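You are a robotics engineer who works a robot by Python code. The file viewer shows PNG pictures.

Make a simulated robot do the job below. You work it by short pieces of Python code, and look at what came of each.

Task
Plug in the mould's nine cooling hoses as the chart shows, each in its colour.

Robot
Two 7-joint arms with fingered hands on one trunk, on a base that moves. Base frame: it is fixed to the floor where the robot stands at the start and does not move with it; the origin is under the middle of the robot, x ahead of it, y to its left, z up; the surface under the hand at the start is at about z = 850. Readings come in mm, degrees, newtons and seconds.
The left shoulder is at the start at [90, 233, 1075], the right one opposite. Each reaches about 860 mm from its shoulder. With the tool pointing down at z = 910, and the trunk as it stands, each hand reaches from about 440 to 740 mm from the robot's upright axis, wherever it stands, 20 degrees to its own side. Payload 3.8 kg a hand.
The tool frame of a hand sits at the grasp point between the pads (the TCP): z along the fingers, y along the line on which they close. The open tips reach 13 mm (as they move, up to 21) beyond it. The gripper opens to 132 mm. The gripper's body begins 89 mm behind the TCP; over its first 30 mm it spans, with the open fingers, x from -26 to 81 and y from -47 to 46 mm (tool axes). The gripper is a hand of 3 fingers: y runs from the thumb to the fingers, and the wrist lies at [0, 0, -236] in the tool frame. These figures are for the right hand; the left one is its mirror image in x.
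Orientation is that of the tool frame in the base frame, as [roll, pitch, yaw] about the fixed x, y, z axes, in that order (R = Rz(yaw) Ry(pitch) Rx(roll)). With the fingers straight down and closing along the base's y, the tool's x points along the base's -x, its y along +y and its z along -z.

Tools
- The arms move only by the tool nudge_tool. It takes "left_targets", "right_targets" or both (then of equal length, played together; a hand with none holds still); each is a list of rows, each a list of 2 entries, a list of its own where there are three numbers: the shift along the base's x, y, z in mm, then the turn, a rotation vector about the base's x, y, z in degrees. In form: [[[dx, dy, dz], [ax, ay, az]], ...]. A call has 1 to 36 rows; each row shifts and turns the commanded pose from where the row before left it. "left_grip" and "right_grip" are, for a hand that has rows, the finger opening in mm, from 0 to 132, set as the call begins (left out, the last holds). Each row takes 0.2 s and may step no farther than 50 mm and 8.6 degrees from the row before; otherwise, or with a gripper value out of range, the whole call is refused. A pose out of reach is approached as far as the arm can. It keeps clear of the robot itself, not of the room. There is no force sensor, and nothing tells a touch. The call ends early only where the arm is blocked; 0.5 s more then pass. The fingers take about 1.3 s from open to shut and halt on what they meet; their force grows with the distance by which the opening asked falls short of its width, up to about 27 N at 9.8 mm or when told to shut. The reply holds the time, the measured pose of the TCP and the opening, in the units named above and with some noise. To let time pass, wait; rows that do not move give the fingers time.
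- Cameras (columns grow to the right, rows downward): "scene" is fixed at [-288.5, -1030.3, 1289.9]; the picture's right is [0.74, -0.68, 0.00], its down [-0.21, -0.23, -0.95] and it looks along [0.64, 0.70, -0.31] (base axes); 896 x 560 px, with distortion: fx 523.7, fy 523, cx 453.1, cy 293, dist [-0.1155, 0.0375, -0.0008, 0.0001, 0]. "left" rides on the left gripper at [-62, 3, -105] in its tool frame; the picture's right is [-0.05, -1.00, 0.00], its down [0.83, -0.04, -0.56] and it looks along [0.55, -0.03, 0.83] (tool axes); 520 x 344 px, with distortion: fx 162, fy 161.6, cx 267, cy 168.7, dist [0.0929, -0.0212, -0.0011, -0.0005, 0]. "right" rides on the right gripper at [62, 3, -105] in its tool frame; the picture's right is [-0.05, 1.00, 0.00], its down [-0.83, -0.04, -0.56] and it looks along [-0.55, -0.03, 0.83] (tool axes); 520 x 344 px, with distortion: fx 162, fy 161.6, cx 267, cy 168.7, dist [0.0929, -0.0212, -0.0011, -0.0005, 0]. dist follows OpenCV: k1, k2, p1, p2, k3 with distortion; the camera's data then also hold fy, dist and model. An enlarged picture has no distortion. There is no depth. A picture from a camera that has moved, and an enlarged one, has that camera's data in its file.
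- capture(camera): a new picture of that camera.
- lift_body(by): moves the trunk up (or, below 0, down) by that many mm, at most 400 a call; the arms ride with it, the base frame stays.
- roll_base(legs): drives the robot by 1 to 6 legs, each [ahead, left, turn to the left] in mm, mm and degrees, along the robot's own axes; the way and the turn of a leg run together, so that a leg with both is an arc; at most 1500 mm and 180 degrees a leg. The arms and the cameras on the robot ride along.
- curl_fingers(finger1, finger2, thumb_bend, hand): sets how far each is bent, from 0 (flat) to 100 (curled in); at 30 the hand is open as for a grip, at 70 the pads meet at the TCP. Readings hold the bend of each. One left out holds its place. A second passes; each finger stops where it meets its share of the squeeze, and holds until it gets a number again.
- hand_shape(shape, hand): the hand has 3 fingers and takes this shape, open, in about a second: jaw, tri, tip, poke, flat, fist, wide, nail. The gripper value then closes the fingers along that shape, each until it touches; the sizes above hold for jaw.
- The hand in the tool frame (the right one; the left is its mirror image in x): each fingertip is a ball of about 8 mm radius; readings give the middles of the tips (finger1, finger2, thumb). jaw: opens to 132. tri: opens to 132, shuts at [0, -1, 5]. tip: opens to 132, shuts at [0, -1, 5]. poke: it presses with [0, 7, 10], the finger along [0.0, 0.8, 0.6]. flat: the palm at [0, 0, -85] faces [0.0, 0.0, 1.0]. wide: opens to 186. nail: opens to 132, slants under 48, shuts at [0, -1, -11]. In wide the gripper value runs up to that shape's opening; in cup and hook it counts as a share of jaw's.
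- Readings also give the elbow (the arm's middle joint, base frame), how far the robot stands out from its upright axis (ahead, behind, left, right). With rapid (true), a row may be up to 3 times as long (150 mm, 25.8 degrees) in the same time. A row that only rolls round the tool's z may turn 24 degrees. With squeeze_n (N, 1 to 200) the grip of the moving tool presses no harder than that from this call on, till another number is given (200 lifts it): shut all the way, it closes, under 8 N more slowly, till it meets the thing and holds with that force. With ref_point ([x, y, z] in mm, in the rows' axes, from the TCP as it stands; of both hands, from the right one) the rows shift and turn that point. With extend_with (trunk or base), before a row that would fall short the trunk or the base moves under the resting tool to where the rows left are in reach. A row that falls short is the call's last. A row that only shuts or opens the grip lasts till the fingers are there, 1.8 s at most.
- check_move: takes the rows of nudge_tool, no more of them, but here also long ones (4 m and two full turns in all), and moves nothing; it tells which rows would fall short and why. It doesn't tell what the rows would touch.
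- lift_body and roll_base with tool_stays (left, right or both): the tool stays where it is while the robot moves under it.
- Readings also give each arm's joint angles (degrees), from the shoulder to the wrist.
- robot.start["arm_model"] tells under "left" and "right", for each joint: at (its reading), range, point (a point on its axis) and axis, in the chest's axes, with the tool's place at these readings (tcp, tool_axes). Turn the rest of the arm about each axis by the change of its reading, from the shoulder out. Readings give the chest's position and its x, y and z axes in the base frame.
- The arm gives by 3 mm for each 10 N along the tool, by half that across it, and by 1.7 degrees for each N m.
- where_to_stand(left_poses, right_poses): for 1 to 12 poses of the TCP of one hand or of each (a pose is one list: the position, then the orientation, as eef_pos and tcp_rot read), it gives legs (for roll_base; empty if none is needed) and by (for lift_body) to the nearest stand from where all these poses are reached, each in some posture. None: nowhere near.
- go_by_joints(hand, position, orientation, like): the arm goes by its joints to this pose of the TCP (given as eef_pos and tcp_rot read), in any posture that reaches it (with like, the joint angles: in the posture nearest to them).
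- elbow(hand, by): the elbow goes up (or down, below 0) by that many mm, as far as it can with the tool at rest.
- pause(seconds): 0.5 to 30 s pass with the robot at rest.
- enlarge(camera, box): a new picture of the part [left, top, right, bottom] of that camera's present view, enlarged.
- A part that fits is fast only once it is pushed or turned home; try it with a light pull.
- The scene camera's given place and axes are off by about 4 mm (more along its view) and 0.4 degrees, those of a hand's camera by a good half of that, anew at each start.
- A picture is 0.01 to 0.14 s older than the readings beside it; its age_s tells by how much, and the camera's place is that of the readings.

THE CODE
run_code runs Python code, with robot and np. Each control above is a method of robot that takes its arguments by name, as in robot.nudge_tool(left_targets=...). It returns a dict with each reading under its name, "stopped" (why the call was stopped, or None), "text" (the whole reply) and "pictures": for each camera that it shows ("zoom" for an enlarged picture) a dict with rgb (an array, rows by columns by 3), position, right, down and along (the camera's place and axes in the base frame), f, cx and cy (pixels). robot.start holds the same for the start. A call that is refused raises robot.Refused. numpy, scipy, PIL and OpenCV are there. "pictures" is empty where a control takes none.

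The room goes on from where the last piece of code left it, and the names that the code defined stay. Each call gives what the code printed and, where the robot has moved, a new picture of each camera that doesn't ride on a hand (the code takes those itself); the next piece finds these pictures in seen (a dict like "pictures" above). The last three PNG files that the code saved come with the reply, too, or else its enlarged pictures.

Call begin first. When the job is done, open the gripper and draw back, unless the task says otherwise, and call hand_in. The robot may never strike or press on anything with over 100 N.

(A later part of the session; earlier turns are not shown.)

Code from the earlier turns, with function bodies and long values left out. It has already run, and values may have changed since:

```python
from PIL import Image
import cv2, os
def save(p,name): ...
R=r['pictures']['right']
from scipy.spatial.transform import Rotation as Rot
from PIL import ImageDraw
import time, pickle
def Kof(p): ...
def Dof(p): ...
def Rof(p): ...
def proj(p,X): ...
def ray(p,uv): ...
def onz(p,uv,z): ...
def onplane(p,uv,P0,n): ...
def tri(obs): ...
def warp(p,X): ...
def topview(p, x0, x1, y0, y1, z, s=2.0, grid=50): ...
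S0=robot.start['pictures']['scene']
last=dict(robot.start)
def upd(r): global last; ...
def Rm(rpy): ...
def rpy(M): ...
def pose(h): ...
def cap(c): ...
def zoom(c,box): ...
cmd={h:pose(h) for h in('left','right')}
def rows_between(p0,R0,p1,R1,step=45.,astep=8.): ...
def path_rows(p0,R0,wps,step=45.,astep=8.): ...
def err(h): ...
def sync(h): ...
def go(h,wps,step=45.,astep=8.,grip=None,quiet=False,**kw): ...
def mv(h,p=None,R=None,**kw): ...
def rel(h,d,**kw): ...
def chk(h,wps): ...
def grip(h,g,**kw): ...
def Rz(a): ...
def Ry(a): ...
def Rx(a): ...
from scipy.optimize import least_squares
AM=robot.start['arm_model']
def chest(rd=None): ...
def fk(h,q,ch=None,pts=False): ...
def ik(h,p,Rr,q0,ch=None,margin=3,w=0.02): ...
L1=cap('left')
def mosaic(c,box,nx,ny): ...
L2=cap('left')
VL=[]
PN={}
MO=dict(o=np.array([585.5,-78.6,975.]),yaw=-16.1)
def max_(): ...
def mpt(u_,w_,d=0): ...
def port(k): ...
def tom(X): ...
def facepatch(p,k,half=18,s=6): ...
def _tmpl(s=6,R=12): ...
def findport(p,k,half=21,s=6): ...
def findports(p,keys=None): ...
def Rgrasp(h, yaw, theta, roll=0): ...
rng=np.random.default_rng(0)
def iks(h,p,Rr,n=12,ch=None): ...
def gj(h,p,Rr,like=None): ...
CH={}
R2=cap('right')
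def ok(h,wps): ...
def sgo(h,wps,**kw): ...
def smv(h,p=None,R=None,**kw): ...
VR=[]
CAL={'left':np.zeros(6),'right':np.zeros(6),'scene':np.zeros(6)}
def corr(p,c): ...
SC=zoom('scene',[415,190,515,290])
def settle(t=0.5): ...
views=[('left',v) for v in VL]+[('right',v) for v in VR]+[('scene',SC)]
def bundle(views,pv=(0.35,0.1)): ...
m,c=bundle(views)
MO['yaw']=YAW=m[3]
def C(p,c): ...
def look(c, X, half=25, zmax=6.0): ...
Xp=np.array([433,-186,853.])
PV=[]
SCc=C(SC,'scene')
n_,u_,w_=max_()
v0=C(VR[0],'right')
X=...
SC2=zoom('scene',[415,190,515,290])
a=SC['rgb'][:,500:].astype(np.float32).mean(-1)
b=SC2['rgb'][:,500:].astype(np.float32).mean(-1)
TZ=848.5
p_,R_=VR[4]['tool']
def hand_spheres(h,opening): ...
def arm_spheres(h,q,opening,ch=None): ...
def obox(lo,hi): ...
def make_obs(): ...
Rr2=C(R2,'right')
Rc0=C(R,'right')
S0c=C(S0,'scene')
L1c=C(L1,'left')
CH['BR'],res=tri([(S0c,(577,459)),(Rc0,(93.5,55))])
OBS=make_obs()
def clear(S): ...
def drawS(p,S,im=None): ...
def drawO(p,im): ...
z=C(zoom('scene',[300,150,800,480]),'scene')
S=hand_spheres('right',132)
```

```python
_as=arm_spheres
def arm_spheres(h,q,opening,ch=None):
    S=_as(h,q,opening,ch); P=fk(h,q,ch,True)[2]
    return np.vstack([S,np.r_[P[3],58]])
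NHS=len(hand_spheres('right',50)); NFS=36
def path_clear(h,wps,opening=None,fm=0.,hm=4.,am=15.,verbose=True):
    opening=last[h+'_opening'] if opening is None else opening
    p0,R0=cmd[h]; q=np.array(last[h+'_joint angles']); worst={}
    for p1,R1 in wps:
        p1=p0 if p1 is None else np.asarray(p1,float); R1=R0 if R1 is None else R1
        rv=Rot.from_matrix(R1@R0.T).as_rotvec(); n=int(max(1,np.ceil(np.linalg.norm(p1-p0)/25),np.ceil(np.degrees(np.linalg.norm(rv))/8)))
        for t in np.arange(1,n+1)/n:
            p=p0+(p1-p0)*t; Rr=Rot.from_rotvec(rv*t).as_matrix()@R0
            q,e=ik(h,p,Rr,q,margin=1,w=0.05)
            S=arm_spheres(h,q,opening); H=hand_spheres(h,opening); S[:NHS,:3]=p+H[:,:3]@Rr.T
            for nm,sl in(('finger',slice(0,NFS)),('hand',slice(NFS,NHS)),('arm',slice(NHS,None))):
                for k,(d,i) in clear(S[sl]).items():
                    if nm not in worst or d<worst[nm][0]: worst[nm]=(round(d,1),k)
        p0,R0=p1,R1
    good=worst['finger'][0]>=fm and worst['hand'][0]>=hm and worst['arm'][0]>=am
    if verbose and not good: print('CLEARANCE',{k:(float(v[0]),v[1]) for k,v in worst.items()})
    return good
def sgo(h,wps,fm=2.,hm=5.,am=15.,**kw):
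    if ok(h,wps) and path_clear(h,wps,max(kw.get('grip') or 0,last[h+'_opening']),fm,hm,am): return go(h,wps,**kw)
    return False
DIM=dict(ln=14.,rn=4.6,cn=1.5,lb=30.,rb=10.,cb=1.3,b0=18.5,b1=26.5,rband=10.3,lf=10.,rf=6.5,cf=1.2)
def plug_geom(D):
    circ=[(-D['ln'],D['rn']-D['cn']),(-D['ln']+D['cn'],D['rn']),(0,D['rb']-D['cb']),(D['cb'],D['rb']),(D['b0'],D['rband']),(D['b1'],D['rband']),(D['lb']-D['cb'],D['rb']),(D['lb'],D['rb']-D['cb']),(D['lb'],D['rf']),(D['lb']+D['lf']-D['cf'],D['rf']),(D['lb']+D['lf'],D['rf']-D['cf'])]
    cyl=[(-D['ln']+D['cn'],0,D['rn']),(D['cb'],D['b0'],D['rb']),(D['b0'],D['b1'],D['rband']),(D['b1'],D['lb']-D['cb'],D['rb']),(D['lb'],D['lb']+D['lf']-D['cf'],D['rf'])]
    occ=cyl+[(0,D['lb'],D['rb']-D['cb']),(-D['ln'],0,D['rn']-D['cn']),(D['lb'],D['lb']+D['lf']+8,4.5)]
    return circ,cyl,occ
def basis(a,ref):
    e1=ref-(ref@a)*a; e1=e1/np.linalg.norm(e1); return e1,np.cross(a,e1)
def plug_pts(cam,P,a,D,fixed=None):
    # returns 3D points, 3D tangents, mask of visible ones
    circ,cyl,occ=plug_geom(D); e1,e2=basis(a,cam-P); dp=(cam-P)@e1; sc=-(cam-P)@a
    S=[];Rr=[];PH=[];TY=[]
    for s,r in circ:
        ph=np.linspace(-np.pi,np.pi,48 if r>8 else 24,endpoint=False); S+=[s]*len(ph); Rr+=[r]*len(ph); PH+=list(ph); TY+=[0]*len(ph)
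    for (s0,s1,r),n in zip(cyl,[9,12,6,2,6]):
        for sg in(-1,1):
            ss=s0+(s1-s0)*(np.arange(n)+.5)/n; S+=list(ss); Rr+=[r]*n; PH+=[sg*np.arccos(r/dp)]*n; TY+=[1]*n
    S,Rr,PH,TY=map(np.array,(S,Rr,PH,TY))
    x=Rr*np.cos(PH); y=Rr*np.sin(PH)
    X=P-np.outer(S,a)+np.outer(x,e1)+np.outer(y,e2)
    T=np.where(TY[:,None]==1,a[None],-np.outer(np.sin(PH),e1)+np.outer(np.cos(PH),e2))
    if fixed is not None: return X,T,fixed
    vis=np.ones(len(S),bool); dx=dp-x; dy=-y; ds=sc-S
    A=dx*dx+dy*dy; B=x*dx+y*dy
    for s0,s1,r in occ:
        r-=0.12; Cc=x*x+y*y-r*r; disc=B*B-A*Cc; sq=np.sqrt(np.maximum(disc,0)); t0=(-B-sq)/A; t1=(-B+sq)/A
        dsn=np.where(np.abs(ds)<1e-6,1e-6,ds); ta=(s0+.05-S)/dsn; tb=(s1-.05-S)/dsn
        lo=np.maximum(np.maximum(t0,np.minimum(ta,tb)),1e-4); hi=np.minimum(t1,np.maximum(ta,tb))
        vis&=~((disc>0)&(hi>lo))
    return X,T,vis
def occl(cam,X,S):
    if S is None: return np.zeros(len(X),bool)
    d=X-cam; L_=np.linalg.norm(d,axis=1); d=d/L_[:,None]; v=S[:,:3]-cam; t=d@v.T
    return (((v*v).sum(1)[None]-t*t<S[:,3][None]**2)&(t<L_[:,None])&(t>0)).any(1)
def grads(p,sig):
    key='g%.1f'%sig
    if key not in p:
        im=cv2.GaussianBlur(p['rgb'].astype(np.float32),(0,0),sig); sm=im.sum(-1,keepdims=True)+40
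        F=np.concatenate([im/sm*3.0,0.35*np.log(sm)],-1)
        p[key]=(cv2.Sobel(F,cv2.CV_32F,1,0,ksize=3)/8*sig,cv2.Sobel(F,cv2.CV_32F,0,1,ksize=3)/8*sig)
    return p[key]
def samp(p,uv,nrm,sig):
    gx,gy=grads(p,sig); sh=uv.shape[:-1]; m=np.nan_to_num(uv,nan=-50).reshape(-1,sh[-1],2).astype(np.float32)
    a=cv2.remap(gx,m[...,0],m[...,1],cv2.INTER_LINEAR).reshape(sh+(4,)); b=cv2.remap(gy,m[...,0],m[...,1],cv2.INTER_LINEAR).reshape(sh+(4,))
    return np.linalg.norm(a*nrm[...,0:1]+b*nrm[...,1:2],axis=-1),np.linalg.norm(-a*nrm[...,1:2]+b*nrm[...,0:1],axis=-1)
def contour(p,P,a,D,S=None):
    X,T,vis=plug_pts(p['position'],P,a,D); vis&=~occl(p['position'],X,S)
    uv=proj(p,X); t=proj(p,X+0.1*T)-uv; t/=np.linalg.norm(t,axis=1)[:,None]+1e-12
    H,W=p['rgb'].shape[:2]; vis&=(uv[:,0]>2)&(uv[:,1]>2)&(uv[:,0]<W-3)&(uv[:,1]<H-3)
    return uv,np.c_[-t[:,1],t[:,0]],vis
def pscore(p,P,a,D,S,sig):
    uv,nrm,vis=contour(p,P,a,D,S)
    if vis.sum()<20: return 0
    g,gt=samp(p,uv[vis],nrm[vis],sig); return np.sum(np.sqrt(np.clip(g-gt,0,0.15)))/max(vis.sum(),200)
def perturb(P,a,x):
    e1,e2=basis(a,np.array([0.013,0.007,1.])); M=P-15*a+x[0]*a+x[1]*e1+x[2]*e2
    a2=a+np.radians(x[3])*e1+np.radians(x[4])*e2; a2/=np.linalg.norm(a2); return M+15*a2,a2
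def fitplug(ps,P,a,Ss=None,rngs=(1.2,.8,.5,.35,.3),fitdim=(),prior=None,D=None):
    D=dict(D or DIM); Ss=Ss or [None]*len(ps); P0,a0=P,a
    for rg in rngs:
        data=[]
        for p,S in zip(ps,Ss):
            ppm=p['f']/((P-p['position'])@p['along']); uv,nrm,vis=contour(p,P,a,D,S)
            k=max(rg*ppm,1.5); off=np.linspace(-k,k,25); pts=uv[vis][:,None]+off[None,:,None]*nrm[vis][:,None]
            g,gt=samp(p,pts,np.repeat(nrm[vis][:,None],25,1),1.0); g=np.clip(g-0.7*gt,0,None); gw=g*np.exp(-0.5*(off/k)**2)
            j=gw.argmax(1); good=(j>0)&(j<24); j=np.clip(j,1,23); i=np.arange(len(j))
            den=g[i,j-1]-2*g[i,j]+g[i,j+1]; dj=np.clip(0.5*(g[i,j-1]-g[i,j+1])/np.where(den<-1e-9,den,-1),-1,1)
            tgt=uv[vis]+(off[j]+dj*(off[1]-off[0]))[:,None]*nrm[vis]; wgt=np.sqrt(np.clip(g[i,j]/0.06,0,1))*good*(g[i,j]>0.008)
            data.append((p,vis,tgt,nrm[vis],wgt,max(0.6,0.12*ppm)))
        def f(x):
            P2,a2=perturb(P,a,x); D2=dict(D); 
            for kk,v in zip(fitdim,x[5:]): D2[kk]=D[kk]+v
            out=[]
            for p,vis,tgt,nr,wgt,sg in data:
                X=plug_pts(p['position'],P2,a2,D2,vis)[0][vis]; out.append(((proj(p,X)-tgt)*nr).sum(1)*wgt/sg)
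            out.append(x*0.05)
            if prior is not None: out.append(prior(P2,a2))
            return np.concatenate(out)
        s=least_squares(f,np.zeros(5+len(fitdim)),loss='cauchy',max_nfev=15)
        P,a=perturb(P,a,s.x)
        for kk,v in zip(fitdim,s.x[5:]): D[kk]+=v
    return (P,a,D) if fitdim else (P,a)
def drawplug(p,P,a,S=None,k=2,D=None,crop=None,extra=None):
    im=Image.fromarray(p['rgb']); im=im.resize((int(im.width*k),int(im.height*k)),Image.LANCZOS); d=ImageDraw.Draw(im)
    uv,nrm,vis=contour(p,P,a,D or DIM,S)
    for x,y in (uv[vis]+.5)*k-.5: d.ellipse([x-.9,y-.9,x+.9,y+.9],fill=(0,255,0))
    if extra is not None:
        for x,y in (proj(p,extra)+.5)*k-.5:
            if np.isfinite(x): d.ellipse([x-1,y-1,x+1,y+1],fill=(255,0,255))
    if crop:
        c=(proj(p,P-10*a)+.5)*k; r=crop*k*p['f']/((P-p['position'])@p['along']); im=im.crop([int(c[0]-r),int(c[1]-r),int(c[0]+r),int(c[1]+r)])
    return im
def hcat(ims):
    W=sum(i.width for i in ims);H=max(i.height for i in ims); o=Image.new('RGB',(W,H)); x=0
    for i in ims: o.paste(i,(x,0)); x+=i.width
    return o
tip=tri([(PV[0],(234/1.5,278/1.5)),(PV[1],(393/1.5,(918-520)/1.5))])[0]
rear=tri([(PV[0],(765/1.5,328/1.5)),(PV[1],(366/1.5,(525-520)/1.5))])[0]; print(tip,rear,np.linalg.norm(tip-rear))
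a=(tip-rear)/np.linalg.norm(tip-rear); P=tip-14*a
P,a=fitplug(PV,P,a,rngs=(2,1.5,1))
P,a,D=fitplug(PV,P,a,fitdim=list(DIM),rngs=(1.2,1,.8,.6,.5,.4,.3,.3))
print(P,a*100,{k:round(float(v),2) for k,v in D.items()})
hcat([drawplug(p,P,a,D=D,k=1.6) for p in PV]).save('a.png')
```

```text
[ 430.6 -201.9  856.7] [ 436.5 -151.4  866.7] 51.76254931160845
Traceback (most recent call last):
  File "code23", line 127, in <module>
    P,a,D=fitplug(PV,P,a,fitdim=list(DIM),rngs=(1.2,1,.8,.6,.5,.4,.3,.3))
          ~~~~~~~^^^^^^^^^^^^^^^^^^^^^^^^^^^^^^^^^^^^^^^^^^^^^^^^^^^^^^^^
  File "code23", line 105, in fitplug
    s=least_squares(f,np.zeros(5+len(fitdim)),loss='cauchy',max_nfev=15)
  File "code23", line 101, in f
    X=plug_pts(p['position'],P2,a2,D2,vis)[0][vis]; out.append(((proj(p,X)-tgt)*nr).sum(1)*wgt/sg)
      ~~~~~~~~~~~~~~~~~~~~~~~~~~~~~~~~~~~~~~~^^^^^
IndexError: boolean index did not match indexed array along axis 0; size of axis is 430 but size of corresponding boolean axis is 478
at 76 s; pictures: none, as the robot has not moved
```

```python
def plug_pts(cam,P,a,D,fixed=None):
    circ,cyl,occ=plug_geom(D); e1,e2=basis(a,cam-P); dp=(cam-P)@e1; sc=-(cam-P)@a
    S=[];Rr=[];PH=[];TY=[]
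    for i,(s,r) in enumerate(circ):
        ph=np.linspace(-np.pi,np.pi,48 if 2<=i<=7 else 24,endpoint=False); S+=[s]*len(ph); Rr+=[r]*len(ph); PH+=list(ph); TY+=[0]*len(ph)
    for (s0,s1,r),n in zip(cyl,[9,12,6,2,6]):
        for sg in(-1,1):
            ss=s0+(s1-s0)*(np.arange(n)+.5)/n; S+=list(ss); Rr+=[r]*n; PH+=[sg*np.arccos(min(r/dp,.99))]*n; TY+=[1]*n
    S,Rr,PH,TY=map(np.array,(S,Rr,PH,TY))
    x=Rr*np.cos(PH); y=Rr*np.sin(PH)
    X=P-np.outer(S,a)+np.outer(x,e1)+np.outer(y,e2)
    T=np.where(TY[:,None]==1,a[None],-np.outer(np.sin(PH),e1)+np.outer(np.cos(PH),e2))
    if fixed is not None: return X,T,fixed
    vis=np.ones(len(S),bool); dx=dp-x; dy=-y; ds=sc-S
    A=dx*dx+dy*dy; B=x*dx+y*dy
    for s0,s1,r in occ:
        r-=0.12; Cc=x*x+y*y-r*r; disc=B*B-A*Cc; sq=np.sqrt(np.maximum(disc,0)); t0=(-B-sq)/A; t1=(-B+sq)/A
        dsn=np.where(np.abs(ds)<1e-6,1e-6,ds); ta=(s0+.05-S)/dsn; tb=(s1-.05-S)/dsn
        lo=np.maximum(np.maximum(t0,np.minimum(ta,tb)),1e-4); hi=np.minimum(t1,np.maximum(ta,tb))
        vis&=~((disc>0)&(hi>lo))
    return X,T,vis
def hcat(ims):
    W=sum(i.width for i in ims);H=max(i.height for i in ims); o=Image.new('RGB',(W,H)); x=0
    for i in ims: o.paste(i,(x,0)); x+=i.width
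    return o
a=np.array([-0.11,-1,0]);a/=np.linalg.norm(a); P=np.array([430.8,-202,857.])-13*a
DIM.update(ln=13.,rn=4.5,lb=28.5,rb=9.5,b0=17.5,b1=25.3,rband=9.7,rf=6.3)
P1,a1=fitplug(PV,P,a,rngs=(1.5,1))
P1,a1,D=fitplug(PV,P1,a1,fitdim=list(DIM),rngs=(1.2,1,.8,.6,.5,.4,.3,.3))
print(P1,a1*100,{k:round(float(v),2) for k,v in D.items()})
hcat([drawplug(p,P1,a1,D=D,k=1.6) for p in PV]).save('a.png')
```

```text
[ 432.4 -187.6  858. ] [-10.9 -98.3 -14.4] {'ln': 13.35, 'rn': 4.35, 'cn': -0.04, 'lb': 27.75, 'rb': 9.03, 'cb': 0.01, 'b0': 16.49, 'b1': 24.39, 'rband': 9.44, 'lf': 10.22, 'rf': 5.94, 'cf': 1.34}
at 76 s; pictures: a.png
```

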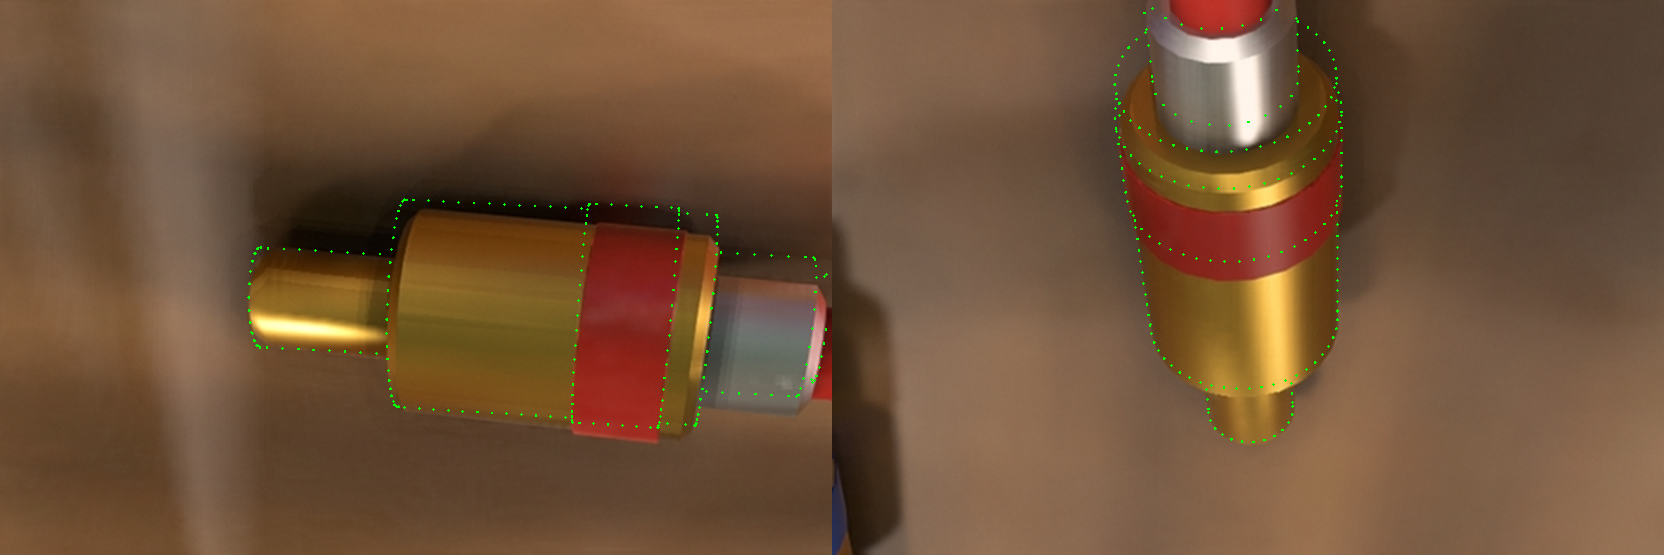

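```python
def search(ps,P,a,sd,Ss=None,n=(150,60,60,40),D=None,sigs=(4,3,2,1.5)):
    D=D or DIM; Ss=Ss or [None]*len(ps); sd=np.array(sd,float); mu=np.zeros(5); cov=np.diag(sd**2+1e-8)
    for N,sig in zip(n,sigs):
        xs=rng.multivariate_normal(mu,cov,N); xs[0]=mu
        sc=np.array([sum(pscore(p,*perturb(P,a,x),D,S,sig) for p,S in zip(ps,Ss)) for x in xs])
        o=np.argsort(-sc)[:max(6,N//12)]; best=xs[o[0]]; dd=xs[o]-best; cov=0.6*dd.T@dd/len(o)+0.02*cov; mu=best
    return perturb(P,a,mu)+(sc.max(),)
DIM.update(ln=13.,rn=4.5,cn=1.5,lb=28.,rb=9.,cb=1.3,b0=17,b1=24.5,rband=9.3,rf=6.,lf=10,cf=1.2)
t=time.time()
P1,a1,s=search(PV,P+[0,0,-1],a,[1.5,1.5,1.5,0,2],n=(400,200,100,100)); print(P1,a1*100,s,time.time()-t)
P1,a1=fitplug(PV,P1,a1,rngs=(.8,.6))
P1,a1,D=fitplug(PV,P1,a1,fitdim=['ln','rn','lb','rb','b0','b1','rband','lf','rf'],rngs=(.8,.6,.5,.4))
P1,a1,D=fitplug(PV,P1,a1,D=D,fitdim=list(DIM),rngs=(.4,.3,.3))
print(P1,a1*100,{k:round(float(v),2) for k,v in D.items()})
hcat([drawplug(p,P1,a1,D=D,k=1.6) for p in PV]).save('a.png')
```

```text
[ 432.2 -189.   860.4] [-11.5 -99.3   0. ] 0.27811935827992007 4.256170749664307
[ 432.4 -188.2  860.2] [-11. -99.  -9.] {'ln': 12.96, 'rn': 4.15, 'cn': 0.74, 'lb': 27.39, 'rb': 8.81, 'cb': 1.06, 'b0': 16.35, 'b1': 24.36, 'rband': 9.33, 'lf': 10.66, 'rf': 5.89, 'cf': 1.32}
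at 76 s; pictures: a.png
```

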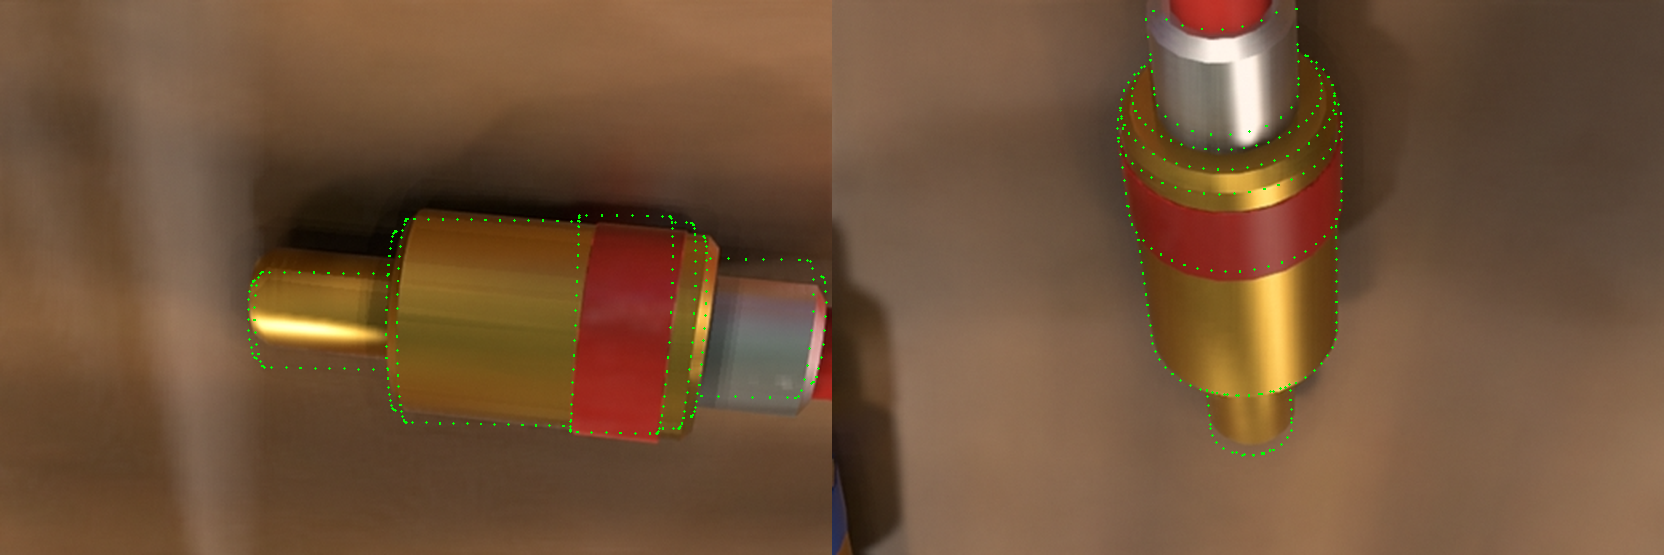

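```python
n0=np.cross(ray(PV[0],(234/1.5,279/1.5)),ray(PV[0],(765/1.5,327/1.5))); n1=np.cross(ray(PV[1],(393/1.5,398/1.5)),ray(PV[1],(366/1.5,5/1.5)))
a=np.cross(n0,n1); a/=np.linalg.norm(a); a*=-np.sign(a[1]); print(a*100)
n1/=np.linalg.norm(n1)
pts=[onplane(PV[0],np.array(uv)/1.5,PV[1]['position'],n1) for uv in[(234,279),(378,292),(549,308),(629,315),(660,318),(765,327)]]
for x in pts: print(x,np.linalg.norm(x-pts[0]))
P=pts[1]
hcat([drawplug(p,P,a,k=1.6) for p in PV]).save('a.png')
```

```text
[-11.5 -97.6 -18.5]
[ 430.8 -201.7  856.1] 0.0
[ 432.5 -187.5  858.8] 14.547697300696623
[ 434.4 -171.1  862. ] 31.418380337074822
[ 435.3 -163.5  863.4] 39.152536004643004
[ 435.7 -160.6  864. ] 42.12798720817739
[ 436.8 -150.9  865.7] 52.09250977530268
at 76 s; pictures: a.png
```

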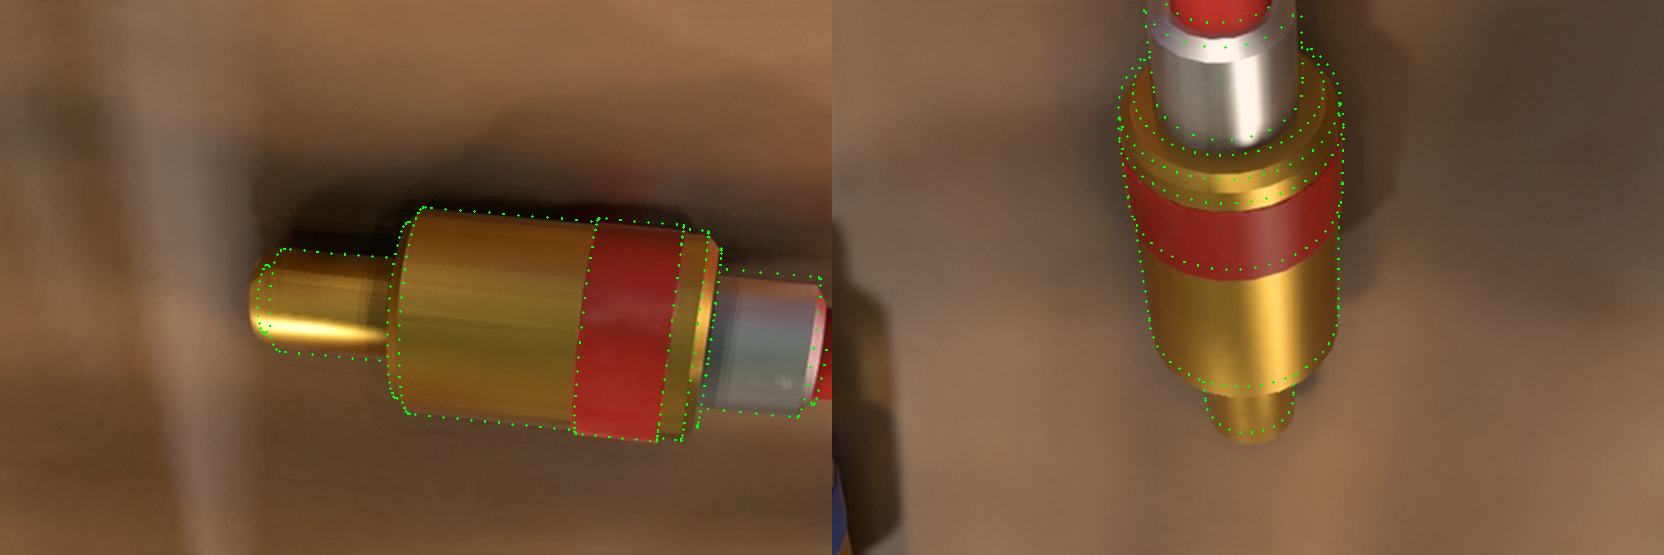

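```python
DIM.update(ln=14.,rn=4.5,cn=1.8,lb=28.,rb=9.,cb=1.3,b0=17,b1=24.7,rband=9.3,rf=6.,lf=10,cf=1.2)
def fit_sep(ps,P,a,D):
    return [fitplug([p],P,a,D=D,rngs=(1,.7,.5,.4,.3)) for p in ps]
P1,a1=fitplug(PV,P+[0,0,-.4],a,rngs=(1,.8,.6))
P1,a1,D=fitplug(PV,P1,a1,fitdim=['ln','rn','lb','rb','b0','b1','rband','lf','rf'],rngs=(.8,.6,.5,.4))
P1,a1,D=fitplug(PV,P1,a1,D=D,fitdim=list(DIM),rngs=(.4,.3,.3))
print(P1,a1*100,{k:round(float(v),2) for k,v in D.items()})
print([(p,a*100) for p,a in fit_sep(PV,P1,a1,D)])
hcat([drawplug(p,P1,a1,D=D,k=1.6) for p in PV]).save('a.png')
```

```text
[ 432.4 -187.4  858.7] [-11.3 -96.9 -22. ] {'ln': 13.99, 'rn': 4.31, 'cn': 1.25, 'lb': 27.59, 'rb': 8.93, 'cb': 1.0, 'b0': 16.83, 'b1': 24.64, 'rband': 9.27, 'lf': 10.02, 'rf': 5.78, 'cf': 1.27}
[(array([ 432.5, -187.3,  858.5]), array([-11.1, -97.1, -21.3])), (array([ 432.4, -188.2,  858.9]), array([-11. , -97.5, -19.3]))]
at 76 s; pictures: a.png
```

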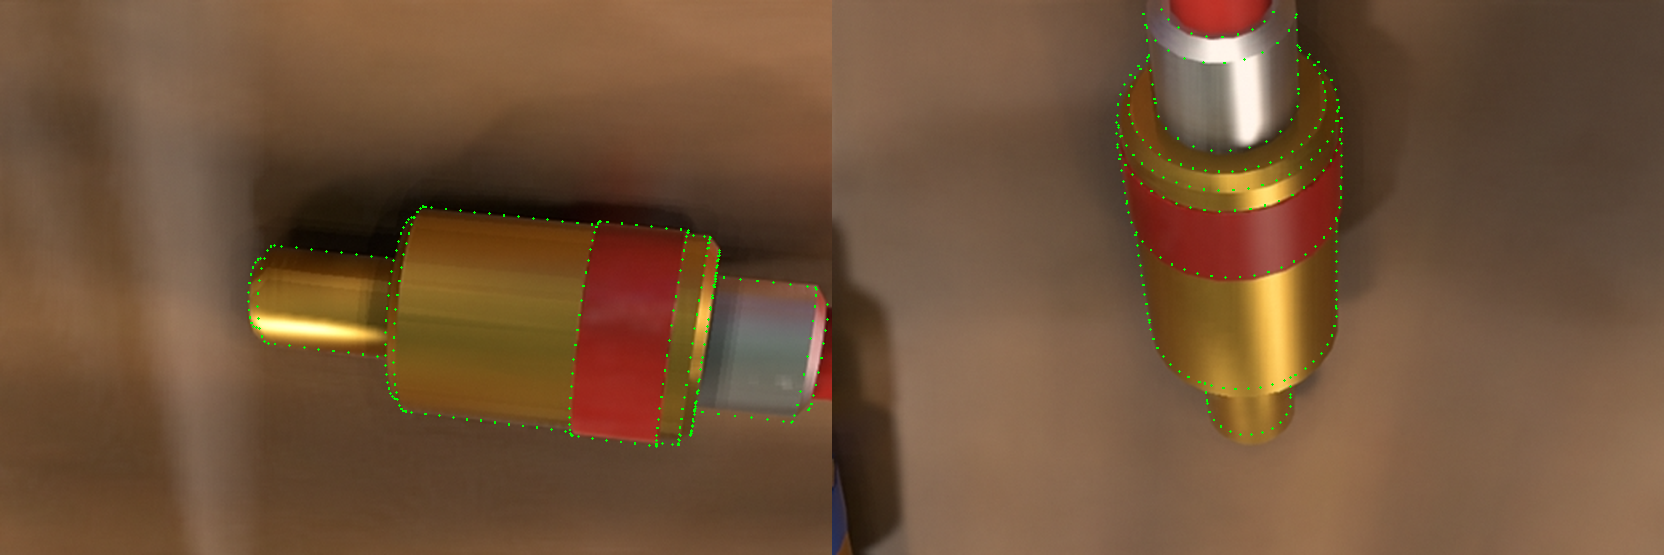

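```python
DIM.update(ln=14.,rn=4.5,cn=1.5,lb=28.,rb=9.,cb=1.2,b0=17,b1=25,rband=9.3,rf=6.,lf=10,cf=1.2)
o=fit_sep(PV,P+[0,0,-.4],a,DIM); print([(p,a*100) for p,a in o])
o2=[fitplug([p],*x,fitdim=['ln','rn','cn','cb','b0','b1','rband','lf','rf','cf'],rngs=(.5,.4,.3,.3)) for p,x in zip(PV,o)]
for x in o2: print(x[0],x[1]*100,{k:round(float(v),2) for k,v in x[2].items()})
hcat([drawplug(p,*x,k=1.6) for p,x in zip(PV,o)]).save('a.png')
TZ=849.5; OBS=make_obs()
for nm,X,yaw in[('red',[205,-550,865],-88),('black1',[178,-240,865],180),('black2',[130,-640,865],125),('pile',[430,-180,865],-95)]:
    for h in['right']:
        o=iks(h,np.array(X,float),Rgrasp(h,yaw,68),8); print(nm,h,[(round(m),q) for m,q,e in o[:3]])
```

```text
[(array([ 433.2, -187.6,  857.6]), array([-12.1, -97.1, -20.7])), (array([ 432.2, -189. ,  857.4]), array([-11. , -98.3, -14.5]))]
[ 433.6 -187.5  857.1] [-10.8 -97.1 -21.5] {'ln': 14.21, 'rn': 4.35, 'cn': 1.24, 'lb': 28.0, 'rb': 9.0, 'cb': 1.03, 'b0': 17.06, 'b1': 24.95, 'rband': 9.25, 'lf': 10.03, 'rf': 5.73, 'cf': 1.17}
[ 432.1 -190.4  857.4] [-10.8 -98.9 -10.3] {'ln': 13.05, 'rn': 4.37, 'cn': 2.45, 'lb': 28.0, 'rb': 9.0, 'cb': 1.07, 'b0': 16.15, 'b1': 25.38, 'rband': 9.48, 'lf': 10.1, 'rf': 6.02, 'cf': 0.71}
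red right [(11, array([ 98.7,  11.6, 129.6, 132.9, 124. ,  59.1,  43.8])), (11, array([  82.6,  120.7, -115.3,  133.5,   56.9,  -61.4,   40.4])), (10, array([  50.2,  119.7,  -85.1,  133.9, -120.8,   56.3, -135.8]))]
black1 right [(3, array([ 29.2,  60.9, -32.5, 141. , -93.7, 110.5, -14.3])), (3, array([  29.5,   61.2,  -32.9,  141. ,   86.4, -110.1,  165.7])), (3, array([  29.5,   61.3,  -32.9,  141. ,   86.5, -110. ,  165.7]))]
black2 right [(32, array([ 35.6, 114.9, -86. ,  82.5, -38.4,  65.5, -80.7])), (32, array([  54.8,  115. , -103.1,   82.3,  -41.7,   66.5,  -79.4])), (23, array([ 39.5, 114.9, -89.5,  82.4, 141. , -65.7,  99.5]))]
pile right [(25, array([ 93. ,  44.9, -93.3, 100.1,  84.5, -90.3,  80.2])), (22, array([ 116.1,   36.9, -125.2,   99.6,  -76.2,   64.7, -101.6])), (17, array([  85.2,   44.6,  -82.9,  100.1, -101.3,   98.1, -100.9]))]
at 76 s; pictures: a.png
```

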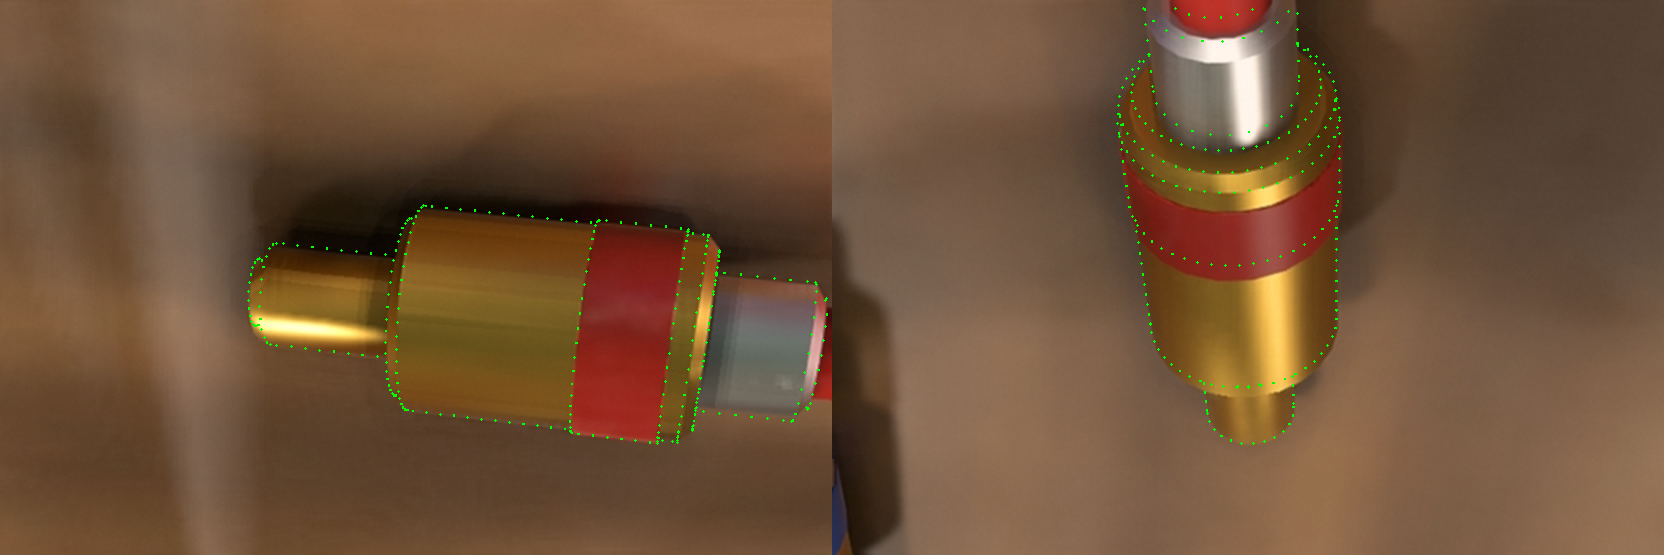

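```python
DIM.update(ln=14.,rn=4.4,cn=1.4,lb=28.,rb=9.,cb=1.1,b0=17,b1=25,rband=9.25,rf=5.8,lf=10,cf=1.2)
_ph=np.linspace(0,2*np.pi,32,endpoint=False)
def render(p,P,a,D=None,k=1):
    D=D or DIM; cam=p['position']; e1,e2=basis(a,cam-P); sc=-(cam-P)@a; ring=np.outer(np.cos(_ph),e1)+np.outer(np.sin(_ph),e2)
    secs=[(1,[(-D['ln'],D['rn']-D['cn']),(-D['ln']+D['cn'],D['rn']),(0,D['rn'])]),(1,[(0,D['rb']-D['cb']),(D['cb'],D['rb']),(D['b0'],D['rb'])]),(2,[(D['b0'],D['rband']),(D['b1'],D['rband'])]),(1,[(D['b1'],D['rb']),(D['lb']-D['cb'],D['rb']),(D['lb'],D['rb']-D['cb'])]),(3,[(D['lb'],D['rf']),(D['lb']+D['lf']-D['cf'],D['rf']),(D['lb']+D['lf'],D['rf']-D['cf'])]),(4,[(D['lb']+D['lf'],4.),(D['lb']+D['lf']+8,4.)])]
    secs.sort(key=lambda t:-max(t[1][0][0]-sc,sc-t[1][-1][0]))
    H,W=p['rgb'].shape[:2]; im=np.zeros((H,W),np.uint8)
    for c,prof in secs:
        uv=proj(p,np.vstack([P-s*a+r*ring for s,r in prof]))
        if not np.all(np.isfinite(uv)): continue
        cv2.fillConvexPoly(im,cv2.convexHull(np.round(np.clip(uv,-1e4,1e4)*16).astype(np.int32)),c,cv2.LINE_8,4)
    return im
def goldmap(p):
    if 'gm' not in p:
        im=cv2.GaussianBlur(p['rgb'].astype(np.float32),(0,0),0.7); g=(im[...,1]-im[...,2])/(im.sum(-1)+25)
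        p['gm']=np.clip((g-0.09)/0.12,0,1).astype(np.float32)
    return p['gm']
def ggrad(p,sig):
    key='gg%.1f'%sig
    if key not in p:
        F=cv2.GaussianBlur(goldmap(p),(0,0),sig); p[key]=(cv2.Sobel(F,cv2.CV_32F,1,0,ksize=3)/8*sig,cv2.Sobel(F,cv2.CV_32F,0,1,ksize=3)/8*sig)
    return p[key]
def rmp(F,uv):
    sh=uv.shape[:-1]; m=np.nan_to_num(uv,nan=-50).reshape(-1,sh[-1],2).astype(np.float32); return cv2.remap(F,m[...,0],m[...,1],cv2.INTER_LINEAR).reshape(sh)
def contour2(p,P,a,D,S):
    uv,nrm,vis=contour(p,P,a,D,S); im=render(p,P,a,D); H,W=im.shape
    ppm=p['f']/((P-p['position'])@p['along']); e=max(1.5,0.35*ppm)
    def at(x): x=np.nan_to_num(x); return im[np.clip(np.round(x[:,1]).astype(int),0,H-1),np.clip(np.round(x[:,0]).astype(int),0,W-1)]
    c1=at(uv+e*nrm); c0=at(uv-e*nrm); sign=(c1==1)*1.-(c0==1)*1.
    return uv,nrm,vis&(c1!=c0)&(np.maximum(c0,c1)!=4),sign
def resp(p,pts,nrm,sign,sig):
    gx,gy=ggrad(p,sig); g=(rmp(gx,pts)*nrm[...,0]+rmp(gy,pts)*nrm[...,1])*sign
    a,b=samp(p,pts,nrm,sig); gen=np.clip(a-0.7*b,0,None)
    return np.where(sign!=0,np.clip(g,0,None)*0.25+gen*(g>0.01)*0.5,gen*0.7)
def pscore(p,P,a,D,S,sig):
    uv,nrm,vis,sign=contour2(p,P,a,D,S)
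    if vis.sum()<20: return 0
    return np.sum(np.sqrt(np.clip(resp(p,uv[vis],nrm[vis],sign[vis],sig),0,0.2)))/max(vis.sum(),90)
def fitplug(ps,P,a,Ss=None,rngs=(2.5,2,1.2,.8,.5,.35),fitdim=(),prior=None,D=None):
    D=dict(D or DIM); Ss=Ss or [None]*len(ps)
    for rg in rngs:
        data=[]
        for p,S in zip(ps,Ss):
            ppm=p['f']/((P-p['position'])@p['along']); uv,nrm,vis,sign=contour2(p,P,a,D,S)
            if vis.sum()<5: continue
            k=max(rg*ppm,1.5); N=int(max(25,2*k+1)); off=np.linspace(-k,k,N); pts=uv[vis][:,None]+off[None,:,None]*nrm[vis][:,None]
            g=resp(p,pts,np.repeat(nrm[vis][:,None],N,1),np.repeat(sign[vis][:,None],N,1),1.0 if k<8 else 1.5); gw=g*np.exp(-0.5*(off/k)**2)
            j=gw.argmax(1); good=(j>0)&(j<N-1); j=np.clip(j,1,N-2); i=np.arange(len(j))
            den=g[i,j-1]-2*g[i,j]+g[i,j+1]; dj=np.clip(0.5*(g[i,j-1]-g[i,j+1])/np.where(den<-1e-9,den,-1),-1,1)
            tgt=uv[vis]+(off[j]+dj*(off[1]-off[0]))[:,None]*nrm[vis]; wgt=np.sqrt(np.clip(g[i,j]/0.08,0,1))*good*(g[i,j]>0.008)
            data.append((p,vis,tgt,nrm[vis],wgt,max(0.6,0.3*rg*ppm)))
        def f(x):
            P2,a2=perturb(P,a,x); D2=dict(D)
            for kk,v in zip(fitdim,x[5:]): D2[kk]=D[kk]+v
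            out=[]
            for p,vis,tgt,nr,wgt,sg in data:
                X=plug_pts(p['position'],P2,a2,D2,vis)[0][vis]; out.append(((proj(p,X)-tgt)*nr).sum(1)*wgt/sg)
            out.append(x*np.r_[.1,.1,.1,.05,.05,np.full(len(fitdim),.3)])
            if prior is not None: out.append(prior(P2,a2))
            return np.concatenate(out)
        s=least_squares(f,np.zeros(5+len(fitdim)),loss='soft_l1' if rg>1 else 'cauchy',max_nfev=12)
        P,a=perturb(P,a,s.x)
        for kk,v in zip(fitdim,s.x[5:]): D[kk]+=v
    return (P,a,D) if fitdim else (P,a)
def drawplug(p,P,a,S=None,k=2,D=None,crop=None,extra=None):
    im=Image.fromarray(p['rgb']); im=im.resize((int(im.width*k),int(im.height*k)),Image.LANCZOS); d=ImageDraw.Draw(im)
    uv,nrm,vis,sg=contour2(p,P,a,D or DIM,S)
    for x,y in (uv[vis]+.5)*k-.5: d.ellipse([x-.9,y-.9,x+.9,y+.9],fill=(0,255,0))
    if extra is not None:
        for x,y in (proj(p,extra)+.5)*k-.5:
            if np.isfinite(x): d.ellipse([x-1,y-1,x+1,y+1],fill=(255,0,255))
    if crop:
        c=(proj(p,P-10*a)+.5)*k; r=crop*k*p['f']/((P-p['position'])@p['along']); im=im.crop([int(c[0]-r),int(c[1]-r),int(c[0]+r),int(c[1]+r)])
    return im
t=time.time()
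for p in PV:
    for i in range(5):
        x=rng.normal(size=5)*[1.5,1.5,1.5,6,4]; P2,a2=fitplug([p],*perturb(P,a,x)); print(P2,a2*100,round(pscore(p,P2,a2,DIM,None,1.0),3))
print(time.time()-t)
hcat([drawplug(PV[1],P2,a2,k=1.6),Image.fromarray((goldmap(PV[1])*255).astype(np.uint8)).convert('RGB')]).save('a.png')
```

```text
[ 433.6 -187.6  857.1] [-12.  -97.2 -20.4] 0.25
[ 433.6 -187.6  857.1] [-12.  -97.2 -20.4] 0.252
[ 433.6 -187.6  857.1] [-12.  -97.2 -20.4] 0.25
[ 433.6 -187.6  857.2] [-12.  -97.2 -20.4] 0.252
[ 433.6 -187.6  857.1] [-12.  -97.2 -20.4] 0.251
[ 432.3 -189.2  857.7] [-11.  -97.5 -19.5] 0.282
[ 432.3 -189.2  857.7] [-11.  -97.5 -19.5] 0.282
[ 432.3 -189.2  857.7] [-11.  -97.5 -19.5] 0.282
[ 432.3 -189.2  857.7] [-11.  -97.5 -19.5] 0.282
[ 432.3 -189.2  857.7] [-11.  -97.5 -19.5] 0.282
3.414060354232788
at 76 s; pictures: a.png
```

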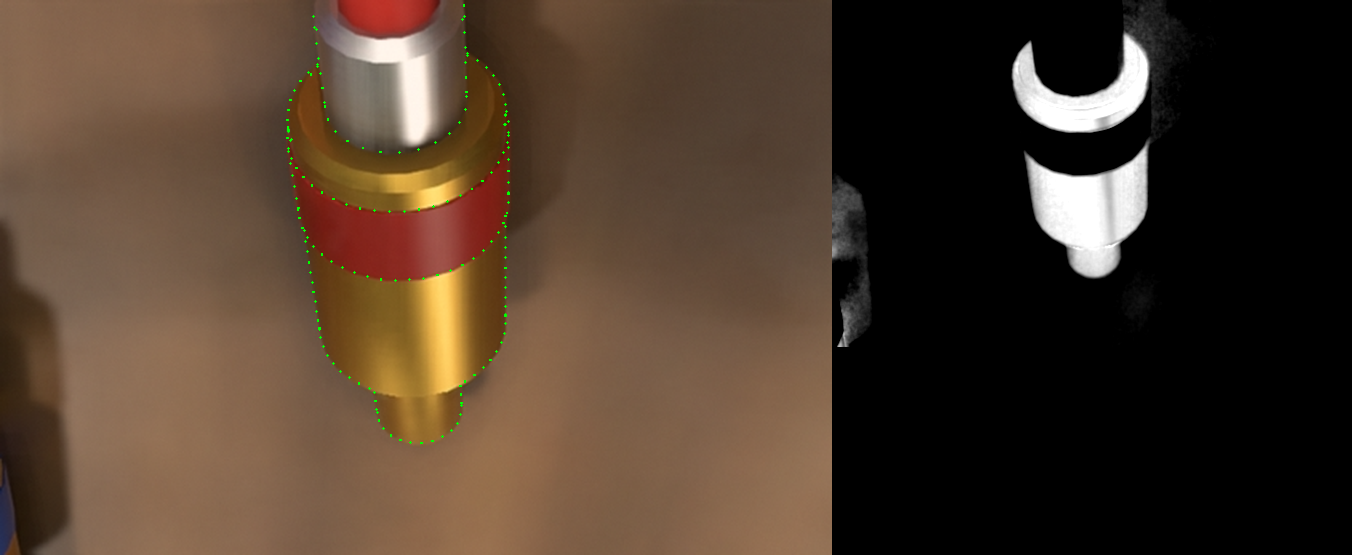

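```python
sgo('right',[([430,-177,1000],None),([400,-200,1120],Rgrasp('right',-15,70))])
def chest_at(d,u,hd=None):
    c,Cm=chest(); x,y,h0=last['robot x, y, heading']; hd=YAW if hd is None else hd
    b=mpt(u,0,d); M=Rz(hd-h0); return np.array([b[0],b[1],0])+M@(c-[x,y,0]),M@Cm
def bestq(h,p,Rr,ch=None):
    rg=np.array(AM[h]['range']); best=(-99,None)
    for q0 in([90,45,-80,100,75,-80,0],[120,40,-110,90,80,-70,60],[70,70,-60,100,80,-80,-60]):
        q,e=ik(h,p,Rr,q0,ch,margin=0.5,w=0.01); mg=np.min(np.minimum(q-rg[:,0],rg[:,1]-q)) if e<2 else -e
        if mg>best[0]: best=(mg,q)
    return best
tests=[(port(k)-23*n_,YAW,68) for k in['A','C','9','4','12','F']]+[(mpt(u,-110,d),YAW+y,68) for u,d in[(0,-200),(0,-340),(-200,-200),(200,-200)] for y in(90,-90,170)]
for d,u in[(-585,-70),(-640,-120),(-680,-120),(-680,-200),(-720,-200)]:
    ch=chest_at(d,u); print(d,u,[int(bestq('right',p,Rgrasp('right',y,t),ch)[0]) for p,y,t in tests])
smv('right',[380,-200,1120],Rgrasp('right',165,75)) 
R3=C(cap('right'),'right'); Image.fromarray(R3['rgb']).resize((1040,688),Image.LANCZOS).save('a.png')
```

```text
right [ 400.6 -201.8 1119.3] [179.9  20.4 164.7] e [ 0.6 -1.8 -0.7] [-0.  -0.4 -0.3] open 131.8 q [105.3, 75.1, -64.4, 127.4, 96.1, -96.1, 1.6]
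-585 -70 [37, 32, 42, 38, 46, 45, 28, 37, 20, 1, 21, 8, 48, 14, 12, 28, 25, 31]
-640 -120 [40, 35, 44, 48, 49, 53, 39, 36, 30, 9, 22, 14, 54, 21, 21, 16, 25, 30]
-680 -120 [21, 20, 46, 50, 50, 52, 41, 36, 35, 17, 30, 19, 51, 13, 9, 12, 28, 33]
-680 -200 [44, 44, 47, 50, 52, 53, 31, 33, 36, 17, 22, 21, 51, 29, 29, 0, 29, 29]
-720 -200 [14, 13, 42, 48, 49, 39, 25, 35, 28, 26, 29, 25, 44, 26, -3, 0, 29, 19]
CHK right hand would fall short: row 1 (row 1: joint 6, 7 at its end (1 is at the shoulder); short by 2.0 mm and 15.0 degrees; another posture of the arm reaches the last pose; with extend_with the robot looks for a place from which the rows are in reach)
at 80 s; pictures: scene, a.png
```

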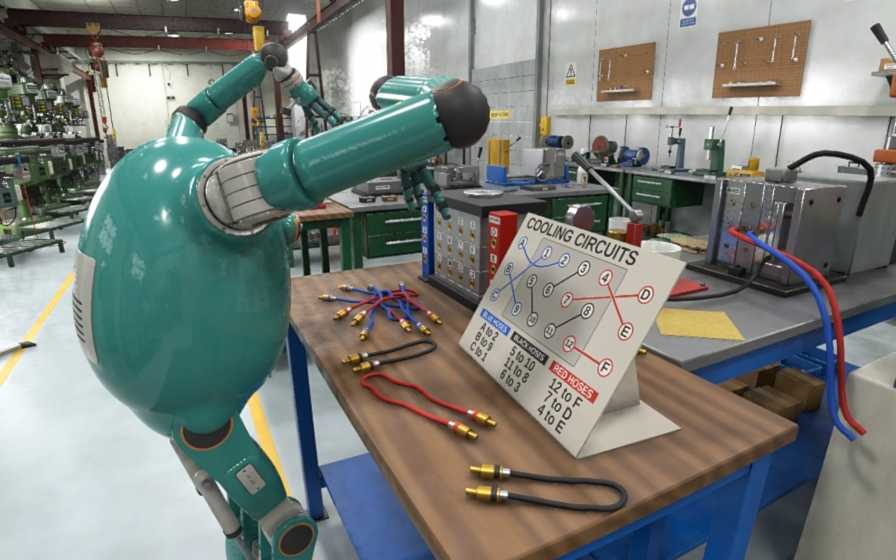

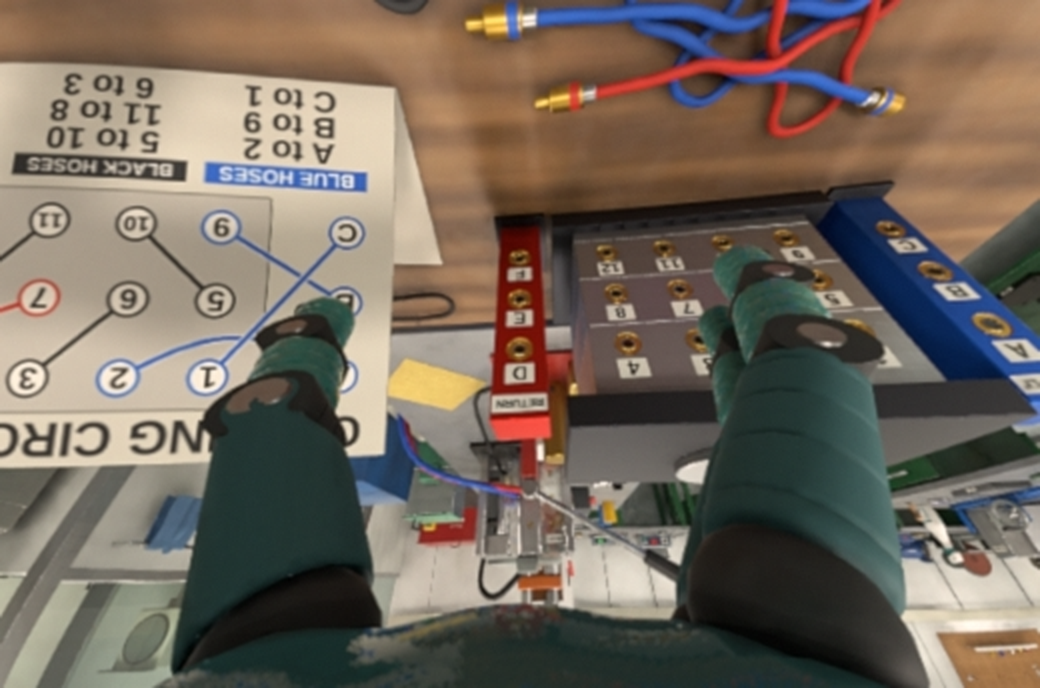

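```python
def base_to(d,u,hd=None,**kw):
    hd=YAW if hd is None else hd; x,y,h0=last['robot x, y, heading']; b=mpt(u,0,d)
    v=Rz(-h0)@np.array([b[0]-x,b[1]-y,0])
    r=upd(robot.roll_base(legs=[[float(v[0]),float(v[1]),float(hd-h0)]],**kw)); notes(r)
    sync('left');sync('right'); x,y,h0=last['robot x, y, heading']; print('base',tom([x,y,0])[:2],h0,last['stands out'])
def notes(r):
    extra=[l for l in r['text'].split('\n') if not l.startswith(('time_s','left_','right_','trunk travel','robot x','stands out','chest ','left joints allow','right joints allow'))]
    if extra: print('NOTE',extra)
r=upd(robot.roll_base(legs=[[-110,0,0]])); notes(r); sync('left');sync('right'); print(last['robot x, y, heading'],last['stands out'])
smv('left',[330,380,1200],Rgrasp('left',100,95))
L3=C(cap('left'),'left'); Image.fromarray(L3['rgb'][::-1,::-1]).resize((1040,688),Image.LANCZOS).save('a.png')
```

```text
[-116.1, 4.7, 0.0] [505.0, 280.0, 582.0, 527.0]
left [ 329.1  379.3 1198.1] [-179.8    4.9  100.1] e [-0.9 -0.7 -1.9] [0.1 0.2 0.1] open 131.8 q [102.9, 84.8, -63.0, 83.9, 110.4, -111.8, 39.1]
at 85 s; pictures: scene, a.png
```

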